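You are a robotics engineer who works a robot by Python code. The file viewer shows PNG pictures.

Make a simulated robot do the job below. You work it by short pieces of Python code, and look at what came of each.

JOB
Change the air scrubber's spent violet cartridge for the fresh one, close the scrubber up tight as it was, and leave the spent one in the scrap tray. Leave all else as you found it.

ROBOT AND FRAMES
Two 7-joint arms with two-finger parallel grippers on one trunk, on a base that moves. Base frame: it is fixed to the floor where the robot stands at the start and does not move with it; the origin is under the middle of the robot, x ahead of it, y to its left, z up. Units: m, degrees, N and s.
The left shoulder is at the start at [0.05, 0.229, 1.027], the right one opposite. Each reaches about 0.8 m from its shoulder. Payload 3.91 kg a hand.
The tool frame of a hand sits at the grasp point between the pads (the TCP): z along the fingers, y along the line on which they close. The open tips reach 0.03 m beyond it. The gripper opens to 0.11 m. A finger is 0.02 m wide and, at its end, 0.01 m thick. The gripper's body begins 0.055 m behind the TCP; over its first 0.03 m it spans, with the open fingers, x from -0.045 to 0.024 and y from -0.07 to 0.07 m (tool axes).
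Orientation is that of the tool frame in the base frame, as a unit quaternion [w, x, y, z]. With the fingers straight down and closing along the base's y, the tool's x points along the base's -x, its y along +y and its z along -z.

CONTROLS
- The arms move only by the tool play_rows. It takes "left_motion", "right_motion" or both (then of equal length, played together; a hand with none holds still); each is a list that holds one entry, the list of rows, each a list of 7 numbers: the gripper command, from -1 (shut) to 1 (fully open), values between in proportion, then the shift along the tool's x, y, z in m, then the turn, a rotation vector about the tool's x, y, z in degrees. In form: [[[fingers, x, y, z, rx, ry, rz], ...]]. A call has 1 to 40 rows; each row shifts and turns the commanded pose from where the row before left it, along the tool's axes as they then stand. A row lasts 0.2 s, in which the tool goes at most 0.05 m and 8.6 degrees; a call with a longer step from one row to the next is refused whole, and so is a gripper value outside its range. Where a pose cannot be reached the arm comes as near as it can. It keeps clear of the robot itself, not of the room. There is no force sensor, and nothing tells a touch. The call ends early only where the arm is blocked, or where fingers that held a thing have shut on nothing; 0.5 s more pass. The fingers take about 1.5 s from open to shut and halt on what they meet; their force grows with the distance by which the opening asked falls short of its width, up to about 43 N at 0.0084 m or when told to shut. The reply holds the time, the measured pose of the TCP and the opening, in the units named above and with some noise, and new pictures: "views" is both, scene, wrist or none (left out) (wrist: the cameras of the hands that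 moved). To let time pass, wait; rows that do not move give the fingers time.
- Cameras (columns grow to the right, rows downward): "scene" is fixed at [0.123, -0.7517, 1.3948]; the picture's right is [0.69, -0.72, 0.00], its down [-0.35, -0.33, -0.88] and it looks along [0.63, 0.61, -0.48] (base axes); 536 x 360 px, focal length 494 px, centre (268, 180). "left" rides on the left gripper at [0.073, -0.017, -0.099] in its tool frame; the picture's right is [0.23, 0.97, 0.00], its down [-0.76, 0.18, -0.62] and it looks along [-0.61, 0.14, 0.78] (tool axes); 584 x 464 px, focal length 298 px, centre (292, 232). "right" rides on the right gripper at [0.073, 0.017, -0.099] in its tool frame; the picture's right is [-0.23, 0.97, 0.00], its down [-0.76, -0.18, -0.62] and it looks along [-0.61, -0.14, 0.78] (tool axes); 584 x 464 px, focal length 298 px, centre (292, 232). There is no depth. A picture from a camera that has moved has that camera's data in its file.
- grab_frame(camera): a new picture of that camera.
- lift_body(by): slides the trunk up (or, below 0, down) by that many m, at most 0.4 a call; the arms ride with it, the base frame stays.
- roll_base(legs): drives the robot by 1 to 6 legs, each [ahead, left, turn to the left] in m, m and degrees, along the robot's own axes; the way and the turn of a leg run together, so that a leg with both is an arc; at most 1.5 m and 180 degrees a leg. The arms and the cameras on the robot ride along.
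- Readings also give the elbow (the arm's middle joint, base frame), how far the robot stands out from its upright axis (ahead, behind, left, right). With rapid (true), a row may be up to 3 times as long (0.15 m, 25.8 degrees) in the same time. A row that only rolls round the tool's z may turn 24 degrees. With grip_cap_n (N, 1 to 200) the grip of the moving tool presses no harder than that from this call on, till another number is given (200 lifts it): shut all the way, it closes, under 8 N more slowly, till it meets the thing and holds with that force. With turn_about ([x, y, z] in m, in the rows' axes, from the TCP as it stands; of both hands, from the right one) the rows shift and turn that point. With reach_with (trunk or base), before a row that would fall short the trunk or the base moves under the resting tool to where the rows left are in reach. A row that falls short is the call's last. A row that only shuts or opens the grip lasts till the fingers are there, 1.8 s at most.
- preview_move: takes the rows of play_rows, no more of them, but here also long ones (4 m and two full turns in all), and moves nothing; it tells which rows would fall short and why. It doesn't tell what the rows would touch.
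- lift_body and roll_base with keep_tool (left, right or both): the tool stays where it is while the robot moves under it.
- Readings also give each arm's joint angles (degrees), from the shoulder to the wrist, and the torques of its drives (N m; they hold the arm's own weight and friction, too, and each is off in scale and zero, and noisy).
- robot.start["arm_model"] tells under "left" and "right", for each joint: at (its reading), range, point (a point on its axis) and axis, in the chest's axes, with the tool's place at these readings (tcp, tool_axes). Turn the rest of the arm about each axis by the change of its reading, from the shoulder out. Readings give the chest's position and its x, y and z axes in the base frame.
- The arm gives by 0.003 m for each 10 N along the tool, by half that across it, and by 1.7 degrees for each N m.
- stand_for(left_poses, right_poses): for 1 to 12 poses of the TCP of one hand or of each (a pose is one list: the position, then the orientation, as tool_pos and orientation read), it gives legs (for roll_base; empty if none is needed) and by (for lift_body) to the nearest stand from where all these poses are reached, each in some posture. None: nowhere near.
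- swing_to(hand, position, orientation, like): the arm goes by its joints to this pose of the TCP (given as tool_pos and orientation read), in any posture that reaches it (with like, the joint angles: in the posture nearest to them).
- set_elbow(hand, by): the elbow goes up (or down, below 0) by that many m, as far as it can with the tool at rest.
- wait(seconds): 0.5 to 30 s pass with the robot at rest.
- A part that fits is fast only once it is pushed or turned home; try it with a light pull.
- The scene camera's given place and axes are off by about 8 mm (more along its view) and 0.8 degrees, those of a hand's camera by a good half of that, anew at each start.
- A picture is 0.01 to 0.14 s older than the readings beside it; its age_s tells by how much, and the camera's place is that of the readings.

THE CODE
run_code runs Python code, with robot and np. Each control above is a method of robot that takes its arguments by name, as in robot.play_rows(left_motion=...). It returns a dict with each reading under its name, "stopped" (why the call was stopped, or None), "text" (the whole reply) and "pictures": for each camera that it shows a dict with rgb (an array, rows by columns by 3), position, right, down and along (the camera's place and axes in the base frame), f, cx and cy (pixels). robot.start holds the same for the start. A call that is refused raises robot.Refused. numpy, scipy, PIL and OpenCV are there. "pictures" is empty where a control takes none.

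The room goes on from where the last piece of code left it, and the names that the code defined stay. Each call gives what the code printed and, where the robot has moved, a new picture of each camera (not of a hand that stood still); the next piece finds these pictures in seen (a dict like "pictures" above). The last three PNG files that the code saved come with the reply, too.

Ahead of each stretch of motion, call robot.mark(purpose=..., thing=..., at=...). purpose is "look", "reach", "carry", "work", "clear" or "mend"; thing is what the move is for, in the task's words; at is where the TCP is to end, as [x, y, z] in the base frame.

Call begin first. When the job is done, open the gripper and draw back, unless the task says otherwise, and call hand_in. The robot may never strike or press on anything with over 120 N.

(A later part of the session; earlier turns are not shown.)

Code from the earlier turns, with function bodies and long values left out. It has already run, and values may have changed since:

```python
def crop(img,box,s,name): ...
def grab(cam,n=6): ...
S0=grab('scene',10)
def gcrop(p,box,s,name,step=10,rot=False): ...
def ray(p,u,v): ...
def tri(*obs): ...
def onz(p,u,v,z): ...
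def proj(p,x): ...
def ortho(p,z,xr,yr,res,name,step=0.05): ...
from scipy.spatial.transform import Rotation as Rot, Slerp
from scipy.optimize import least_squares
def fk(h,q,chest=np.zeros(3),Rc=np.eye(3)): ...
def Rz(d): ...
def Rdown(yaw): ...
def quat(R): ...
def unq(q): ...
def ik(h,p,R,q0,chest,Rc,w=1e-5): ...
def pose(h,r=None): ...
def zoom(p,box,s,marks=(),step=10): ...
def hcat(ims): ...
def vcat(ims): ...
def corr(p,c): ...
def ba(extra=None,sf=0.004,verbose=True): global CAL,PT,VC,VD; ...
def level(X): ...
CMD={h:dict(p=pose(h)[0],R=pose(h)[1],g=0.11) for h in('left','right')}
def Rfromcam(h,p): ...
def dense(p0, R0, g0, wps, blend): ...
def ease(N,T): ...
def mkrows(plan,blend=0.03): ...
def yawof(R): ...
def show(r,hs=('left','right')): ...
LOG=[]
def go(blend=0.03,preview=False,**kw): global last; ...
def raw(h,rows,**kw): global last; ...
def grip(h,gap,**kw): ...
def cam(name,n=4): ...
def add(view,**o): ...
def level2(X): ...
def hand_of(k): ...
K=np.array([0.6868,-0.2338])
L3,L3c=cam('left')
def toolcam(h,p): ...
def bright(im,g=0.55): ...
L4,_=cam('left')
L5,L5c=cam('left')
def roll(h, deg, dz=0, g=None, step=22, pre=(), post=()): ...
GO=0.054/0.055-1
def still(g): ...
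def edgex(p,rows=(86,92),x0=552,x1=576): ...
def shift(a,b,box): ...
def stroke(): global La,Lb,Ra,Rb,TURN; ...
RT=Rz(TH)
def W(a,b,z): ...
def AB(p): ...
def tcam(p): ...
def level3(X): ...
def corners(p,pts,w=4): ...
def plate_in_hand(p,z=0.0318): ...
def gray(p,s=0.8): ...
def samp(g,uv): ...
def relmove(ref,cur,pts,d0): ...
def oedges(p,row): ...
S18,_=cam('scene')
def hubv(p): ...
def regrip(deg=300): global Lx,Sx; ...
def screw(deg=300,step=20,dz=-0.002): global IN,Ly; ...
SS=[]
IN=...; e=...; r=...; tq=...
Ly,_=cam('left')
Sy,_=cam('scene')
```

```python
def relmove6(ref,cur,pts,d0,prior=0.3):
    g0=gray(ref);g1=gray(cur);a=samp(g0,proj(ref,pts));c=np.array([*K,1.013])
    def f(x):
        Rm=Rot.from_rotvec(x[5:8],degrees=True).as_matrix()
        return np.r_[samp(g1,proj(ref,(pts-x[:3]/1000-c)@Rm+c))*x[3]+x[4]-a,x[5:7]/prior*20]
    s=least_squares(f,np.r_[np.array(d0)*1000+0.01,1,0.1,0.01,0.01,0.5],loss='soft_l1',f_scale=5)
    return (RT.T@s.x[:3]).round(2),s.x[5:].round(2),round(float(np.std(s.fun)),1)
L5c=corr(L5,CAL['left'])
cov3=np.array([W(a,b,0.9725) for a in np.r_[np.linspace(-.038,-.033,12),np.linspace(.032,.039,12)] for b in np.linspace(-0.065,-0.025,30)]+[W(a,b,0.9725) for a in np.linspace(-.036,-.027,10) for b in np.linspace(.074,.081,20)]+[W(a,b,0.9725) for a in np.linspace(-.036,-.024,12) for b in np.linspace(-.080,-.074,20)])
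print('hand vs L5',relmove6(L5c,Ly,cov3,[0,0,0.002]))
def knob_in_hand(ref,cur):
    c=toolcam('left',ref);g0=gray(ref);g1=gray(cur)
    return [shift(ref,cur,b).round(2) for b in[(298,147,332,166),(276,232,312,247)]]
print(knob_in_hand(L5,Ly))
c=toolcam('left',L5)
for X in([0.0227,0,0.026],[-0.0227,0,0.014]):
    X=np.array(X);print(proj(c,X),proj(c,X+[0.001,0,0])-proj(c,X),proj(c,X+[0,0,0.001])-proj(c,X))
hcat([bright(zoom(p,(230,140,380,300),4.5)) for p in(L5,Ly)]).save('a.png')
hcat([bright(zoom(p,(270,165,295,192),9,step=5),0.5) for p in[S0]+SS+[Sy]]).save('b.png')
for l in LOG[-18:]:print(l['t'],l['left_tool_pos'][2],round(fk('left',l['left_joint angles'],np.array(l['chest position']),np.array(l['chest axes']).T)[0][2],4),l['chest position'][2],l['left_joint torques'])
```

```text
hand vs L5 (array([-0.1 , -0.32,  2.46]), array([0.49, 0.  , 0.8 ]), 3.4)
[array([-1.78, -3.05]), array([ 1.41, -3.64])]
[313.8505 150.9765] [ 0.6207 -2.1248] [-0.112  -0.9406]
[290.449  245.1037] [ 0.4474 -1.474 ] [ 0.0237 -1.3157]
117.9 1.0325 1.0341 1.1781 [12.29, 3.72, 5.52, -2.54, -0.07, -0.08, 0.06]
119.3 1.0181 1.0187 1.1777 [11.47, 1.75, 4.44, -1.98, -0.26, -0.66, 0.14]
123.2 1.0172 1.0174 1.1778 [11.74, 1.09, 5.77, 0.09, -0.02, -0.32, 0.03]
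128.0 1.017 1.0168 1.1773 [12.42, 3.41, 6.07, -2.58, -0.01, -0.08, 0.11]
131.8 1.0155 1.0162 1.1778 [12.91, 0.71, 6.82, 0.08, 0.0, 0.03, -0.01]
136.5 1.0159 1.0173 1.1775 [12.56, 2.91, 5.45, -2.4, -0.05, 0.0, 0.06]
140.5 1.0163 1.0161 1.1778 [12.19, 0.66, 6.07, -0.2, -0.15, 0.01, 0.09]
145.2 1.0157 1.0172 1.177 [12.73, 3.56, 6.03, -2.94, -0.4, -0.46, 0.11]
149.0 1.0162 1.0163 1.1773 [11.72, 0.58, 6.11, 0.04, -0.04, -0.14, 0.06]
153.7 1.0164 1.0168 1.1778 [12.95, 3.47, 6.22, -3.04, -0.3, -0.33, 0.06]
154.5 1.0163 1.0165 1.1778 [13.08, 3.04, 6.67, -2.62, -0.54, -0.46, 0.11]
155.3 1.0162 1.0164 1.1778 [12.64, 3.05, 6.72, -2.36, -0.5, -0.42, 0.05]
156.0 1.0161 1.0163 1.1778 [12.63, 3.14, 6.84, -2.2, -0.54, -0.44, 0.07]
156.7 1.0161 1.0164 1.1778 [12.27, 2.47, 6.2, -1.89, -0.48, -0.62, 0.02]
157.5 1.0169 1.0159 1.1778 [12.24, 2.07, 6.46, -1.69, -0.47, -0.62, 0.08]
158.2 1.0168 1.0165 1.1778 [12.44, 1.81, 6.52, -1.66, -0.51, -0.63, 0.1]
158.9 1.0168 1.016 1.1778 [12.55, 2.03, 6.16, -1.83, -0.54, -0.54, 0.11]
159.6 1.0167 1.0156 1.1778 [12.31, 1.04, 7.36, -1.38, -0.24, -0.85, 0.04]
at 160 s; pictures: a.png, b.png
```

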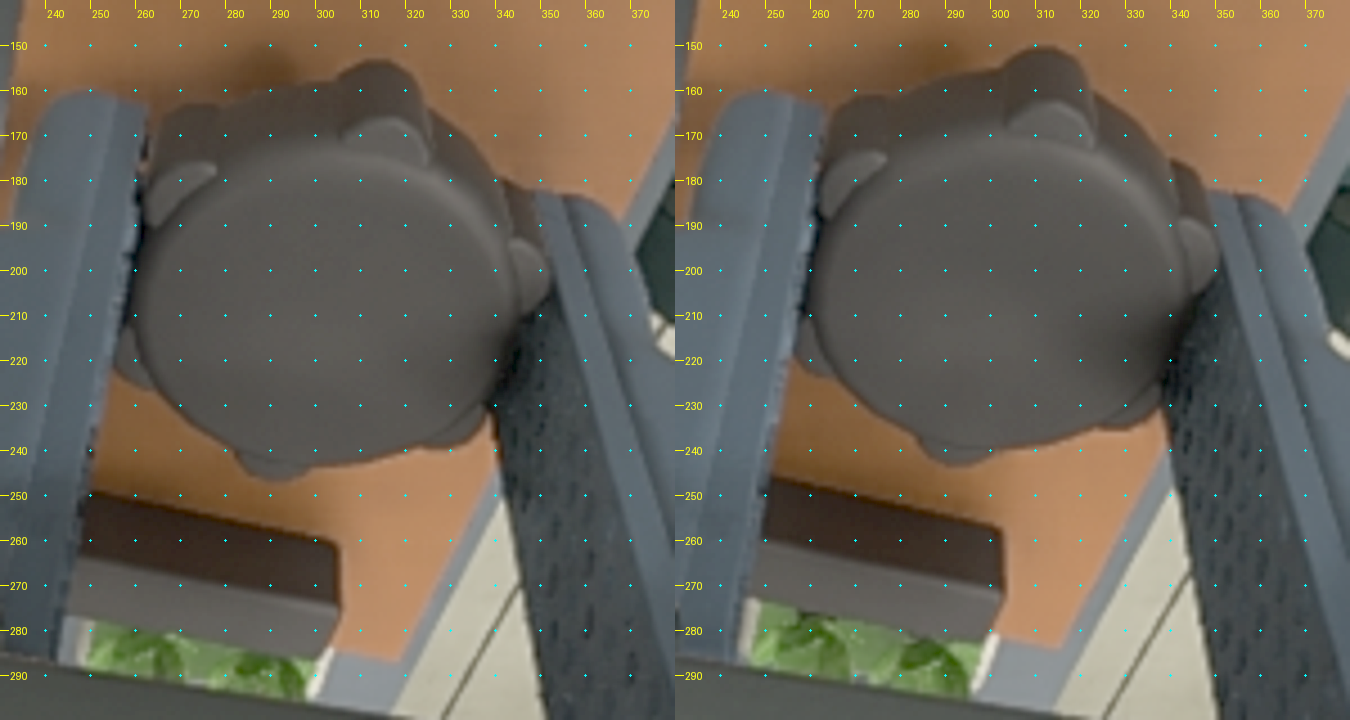

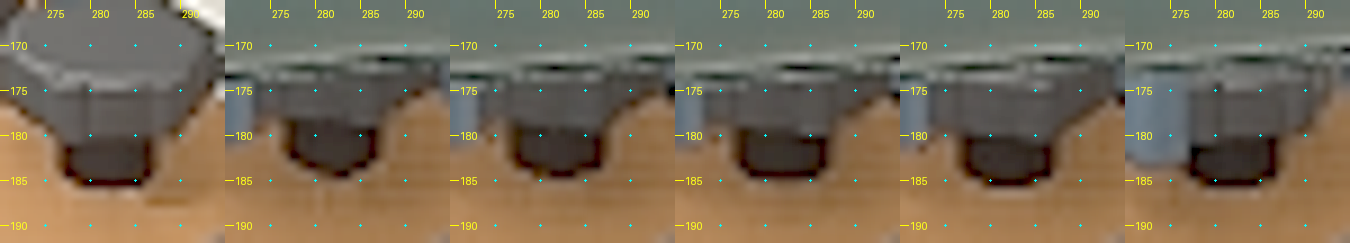

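```python
def tighten(rows):
    global IN,Ly,e,tq
    r=raw('left',[[-1,0,0,0,0,0,a] for a in rows]);IN+=sum(rows)
    e=Rot.from_matrix(pose('left')[1]@CMD['left']['R'].T).as_rotvec(degrees=True)[2];tq=r['left_joint torques'][6]
    Ly,_=cam('left')
    try:k=knob_in_hand(Lx,Ly)
    except Exception:k=None
    print('IN',IN,'lag',round(e,2),'tau7',tq,k)
    return bool(r['stopped'] or e>1.5 or tq<-0.2 or r['left_finger_gap']>0.0402 or k is None or abs(k[0][0])>2.5)
for rows in([10,15,15,10],[9,11],[9,11],[9,11],[9,11],[9,11]):
    if tighten(rows):break
hcat([bright(zoom(p,(230,140,380,300),4.5)) for p in(Lx,Ly)]).save('a.png')
```

```text
t 160.7 stopped None chest [0.3231, -0.0746, 1.1773]
left [ 0.6877 -0.2335  1.0159] err mm [1.1 0.5 3.9] yaw 32.2 rot err [-0.08 -0.14  0.56] gap 0.0392 
   q [99.8, 0.0, -95.3, 88.6, -80.1, 85.0, -49.3] tau [12.57, 0.78, 7.25, -0.61, -0.3, -0.84, 0.06] elbow [0.7111, 0.0631, 1.2289]
IN 1410 lag 0.56 tau7 0.06 [array([-0.03, -0.24]), array([-0.57, -0.57])]
t 161.4 stopped None chest [0.323, -0.0745, 1.1773]
left [ 0.6878 -0.2337  1.0159] err mm [1.2 0.3 3.9] yaw 12.3 rot err [-0.1  -0.13  0.69] gap 0.0392 
   q [98.9, 0.0, -94.3, 88.6, -81.1, 85.9, -69.1] tau [11.32, 0.36, 6.81, -1.13, -0.34, -0.74, 0.02] elbow [0.7136, 0.0641, 1.2235]
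IN 1430 lag 0.69 tau7 0.02 [array([ 0.02, -0.25]), array([-0.73, -0.55])]
t 162.1 stopped None chest [0.3233, -0.0748, 1.1773]
left [ 0.6878 -0.2338  1.0158] err mm [1.2 0.2 3.8] yaw -7.7 rot err [0.   0.   0.72] gap 0.0392 
   q [98.0, 0.1, -93.4, 88.7, -81.9, 86.8, -88.9] tau [11.91, 0.34, 6.67, 0.42, 0.06, -0.38, -0.08] elbow [0.7146, 0.0646, 1.2184]
IN 1450 lag 0.72 tau7 -0.08 [array([ 0.15, -0.25]), array([-0.87, -0.65])]
t 162.8 stopped None chest [0.323, -0.075, 1.1773]
left [ 0.6878 -0.2339  1.0158] err mm [1.2 0.1 3.8] yaw -26.8 rot err [-0.11  0.03  1.58] gap 0.0392 
   q [97.2, 0.2, -92.6, 88.6, -82.7, 87.5, -108.1] tau [12.32, 0.21, 5.72, -0.16, -0.01, 0.14, -0.43] elbow [0.7138, 0.0646, 1.214]
IN 1470 lag 1.58 tau7 -0.43 [array([ 0.24, -0.21]), array([-2.26, -1.77])]
at 163 s; pictures: scene, left, a.png
```

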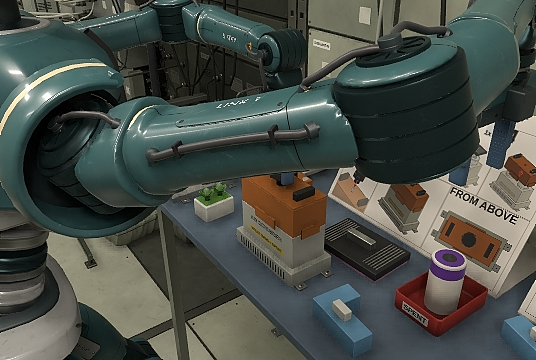

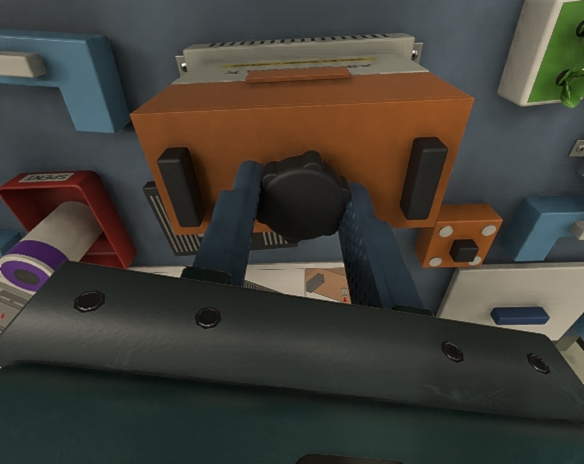

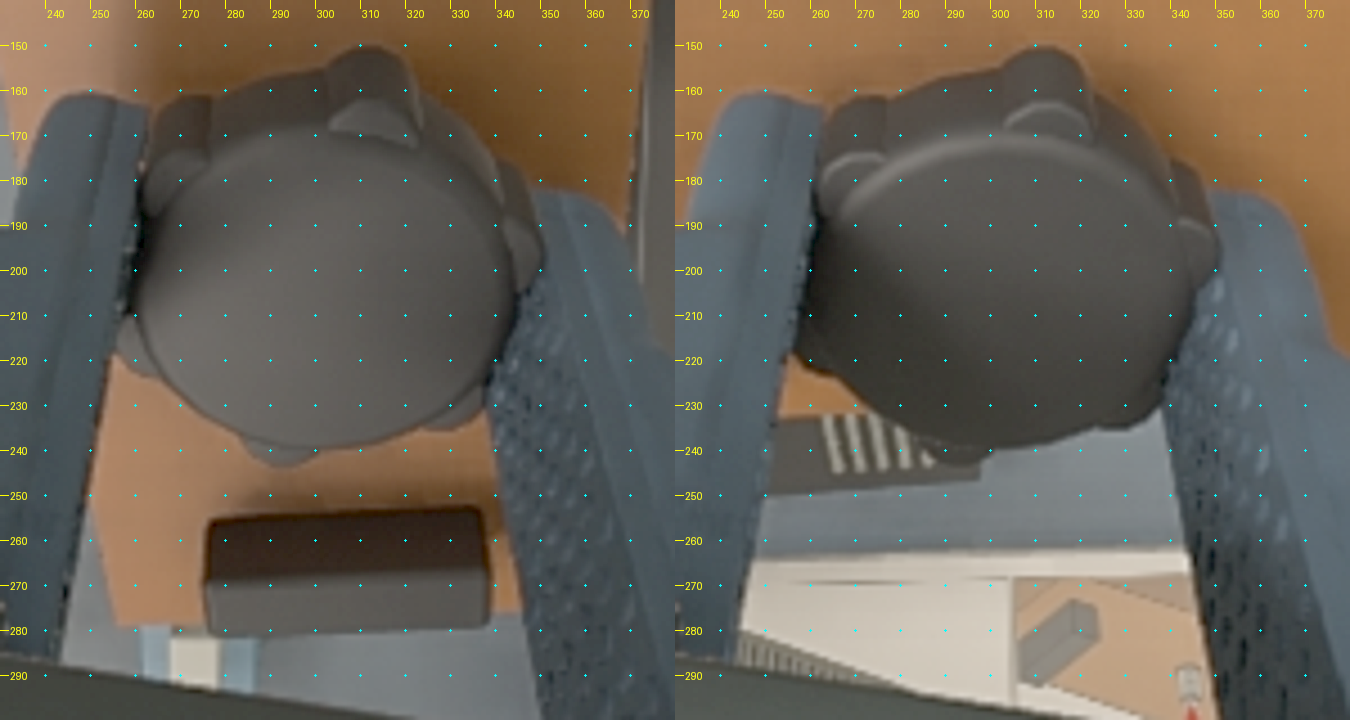

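```python
tighten([5,5,3])
Lyc=corr(Ly,CAL['left'])
hcat([bright(ortho(p,1.001,(0.655,0.72),(-0.267,-0.202),0.0001,None,0.01),0.45) for p in(corr(L4,CAL['left']),Lyc)]).save('a.png')
```

```text
t 163.7 stopped None chest [0.323, -0.075, 1.1773]
left [ 0.6877 -0.234   1.0158] err mm [1.1 0.  3.8] yaw -39.2 rot err [-0.11  0.04  2.25] gap 0.0392 
   q [96.8, 0.2, -92.1, 88.6, -83.1, 88.0, -120.3] tau [12.44, 0.4, 6.11, 0.4, -0.17, -0.03, -0.93] elbow [0.7112, 0.0661, 1.2121]
IN 1483 lag 2.25 tau7 -0.93 [array([ 0.12, -0.14]), array([-9.18, -6.87])]
at 164 s; pictures: scene, left, a.png
```

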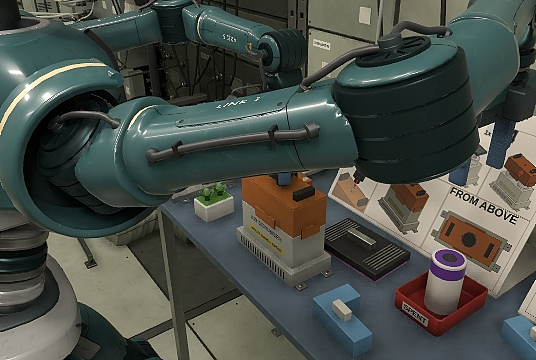

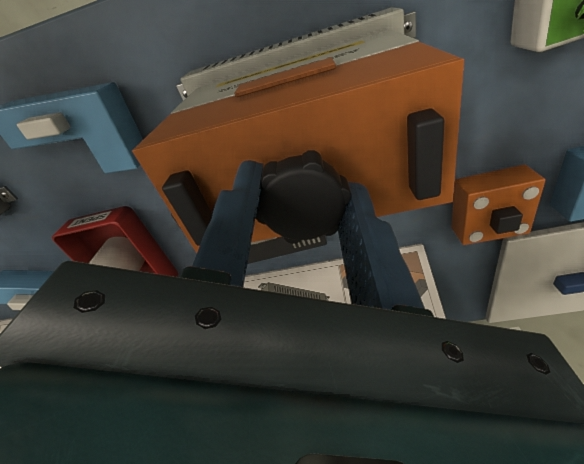

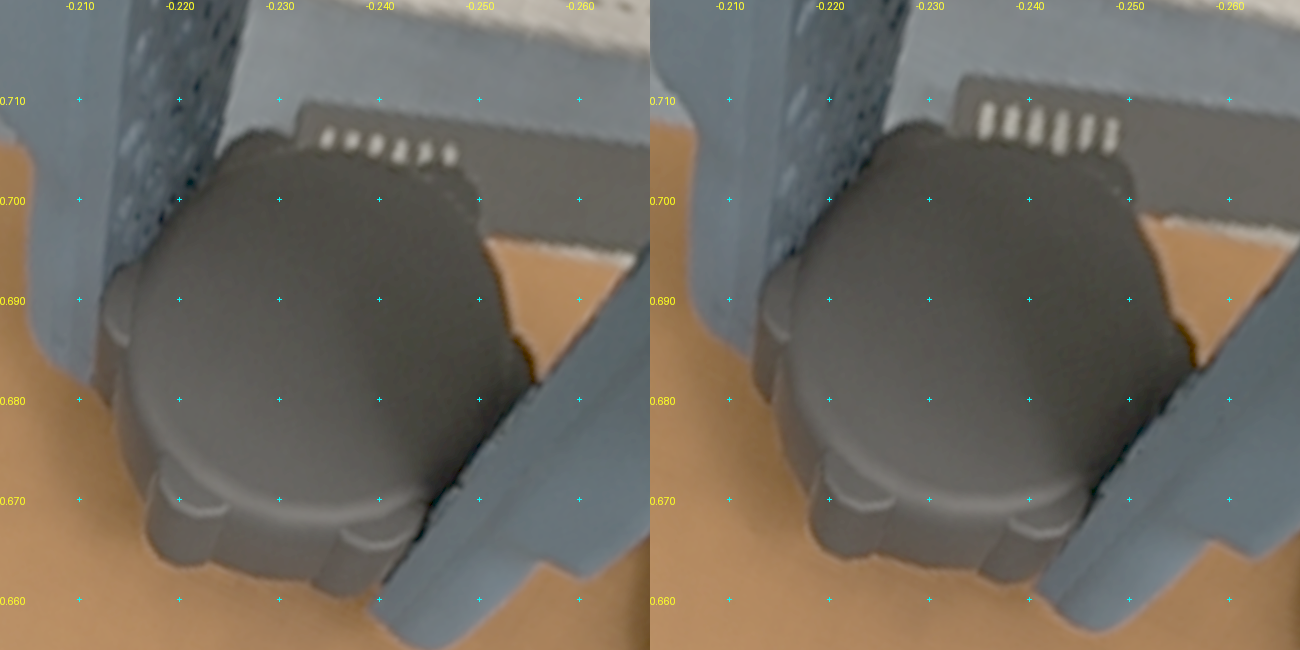

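```python
r=raw('left',[[-1,0,0,0,0,0,2.5]])
END=W(-0.06,0.16,1.15)
robot.mark(purpose='clear',thing='scrubber knob',at=[float(x) for x in END])
r=raw('left',[[GO,0,0,-0.001,0,0,0],still(GO)])
assert r['left_finger_gap']>0.05
Lz,Lzc=cam('left')
q0=CMD['left']['p']
r=go(left=[dict(p=q0+[0,0,0.03],v=0.02,b=0),dict(p=q0+[0,0,0.07],g=0.07,b=0.03),dict(p=END,g=0.11)])
Le,Lec=cam('left');Se,_=cam('scene',10);Re,_=cam('right')
hcat([bright(ortho(p,1.001,(0.655,0.72),(-0.267,-0.202),0.0001,None,0.01),0.45) for p in(L3c,Lzc)]).save('a.png')
vcat([zoom(p,(170,150,536,360),3.6,step=20) for p in(S0,Se)]).save('b.png')
for n,b in dict(planter=(192,196,224,225),Lblock=(308,280,375,358),lid=(335,215,412,285),tray=(392,296,432,338),cover=(284,186,328,242)).items():
    try:print(n,shift(S0,Se,b))
    except:print(n,'fail')
print(hubv(S0),hubv(Se))
```

```text
t 164.2 stopped None chest [0.323, -0.075, 1.1773]
left [ 0.6877 -0.234   1.0157] err mm [1.1 0.  3.7] yaw -41.3 rot err [0.   0.   2.57] gap 0.0392 
   q [96.7, 0.2, -92.1, 88.6, -83.2, 88.1, -122.5] tau [12.04, 0.76, 6.3, 0.72, -0.25, -0.24, -0.94] elbow [0.7112, 0.0661, 1.2121]
t 164.9 stopped None chest [0.3232, -0.075, 1.1773]
left [ 0.6871 -0.2345  1.0143] err mm [ 0.5 -0.5  1.3] yaw -43.3 rot err [-0.11  0.04  0.62] gap 0.0543 
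   q [96.7, 0.2, -92.0, 88.6, -83.2, 88.1, -124.5] tau [13.37, 1.41, 7.07, -0.36, 0.03, -0.04, 0.07] elbow [0.7139, 0.0638, 1.2131]
rows 9
t 167.2 stopped None chest [0.3233, -0.075, 1.1776]
left [ 0.6595 -0.0653  1.154 ] err mm [0.6 0.4 4. ] yaw -43.4 rot err [-0.06  0.15  0.47] gap 0.1098 
   q [108.5, 29.1, -76.5, 115.3, -65.0, 102.4, -121.8] tau [11.73, 0.0, 5.39, -2.48, 0.07, 0.03, 0.11] elbow [0.7018, 0.225, 1.2722]
planter [ 0.0157 -0.1136]
Lblock [0.162  0.0483]
lid [ 0.0119 -0.0009]
tray [-0.0182 -0.0045]
cover [0.1632 0.007 ]
[184.93 185.43 185.94 185.62] [185.   185.6  186.05 185.38]
at 167 s; pictures: scene, left, a.png, b.png
```

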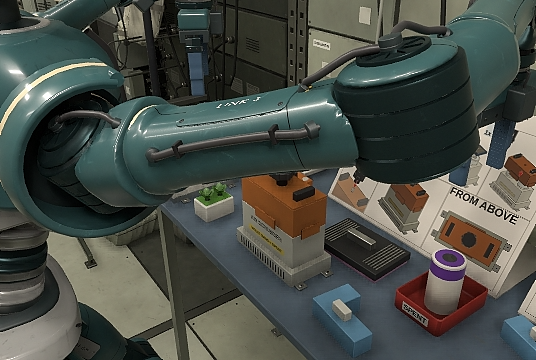

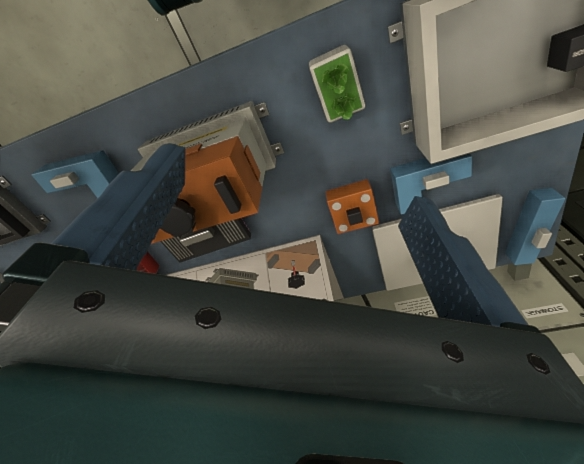

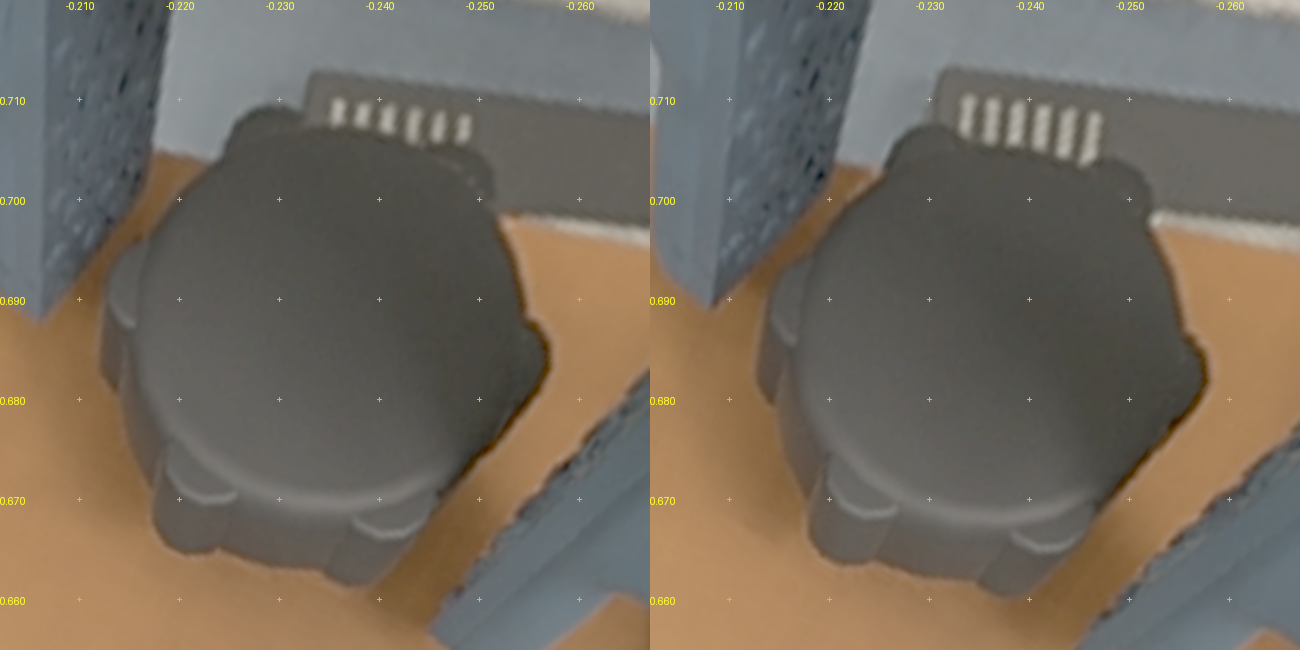

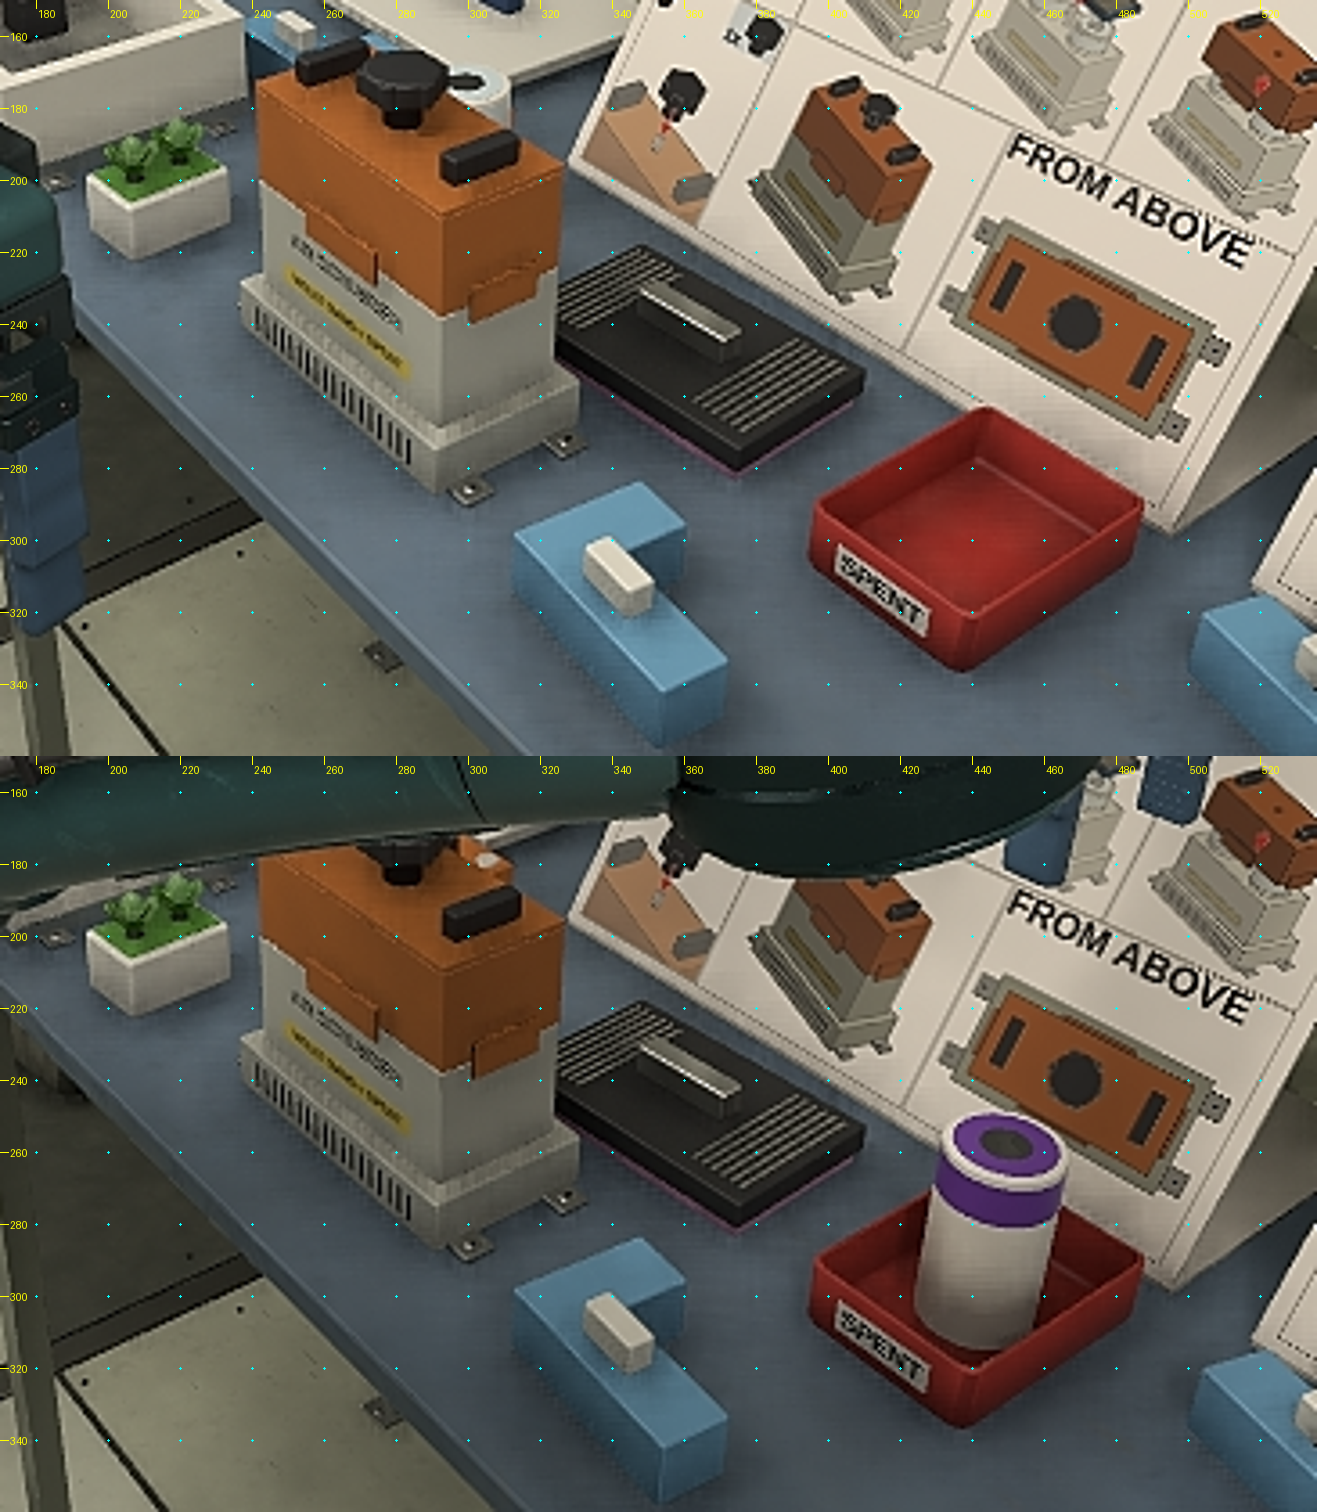

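Request:
hand_in()

```text
Handed in.
```

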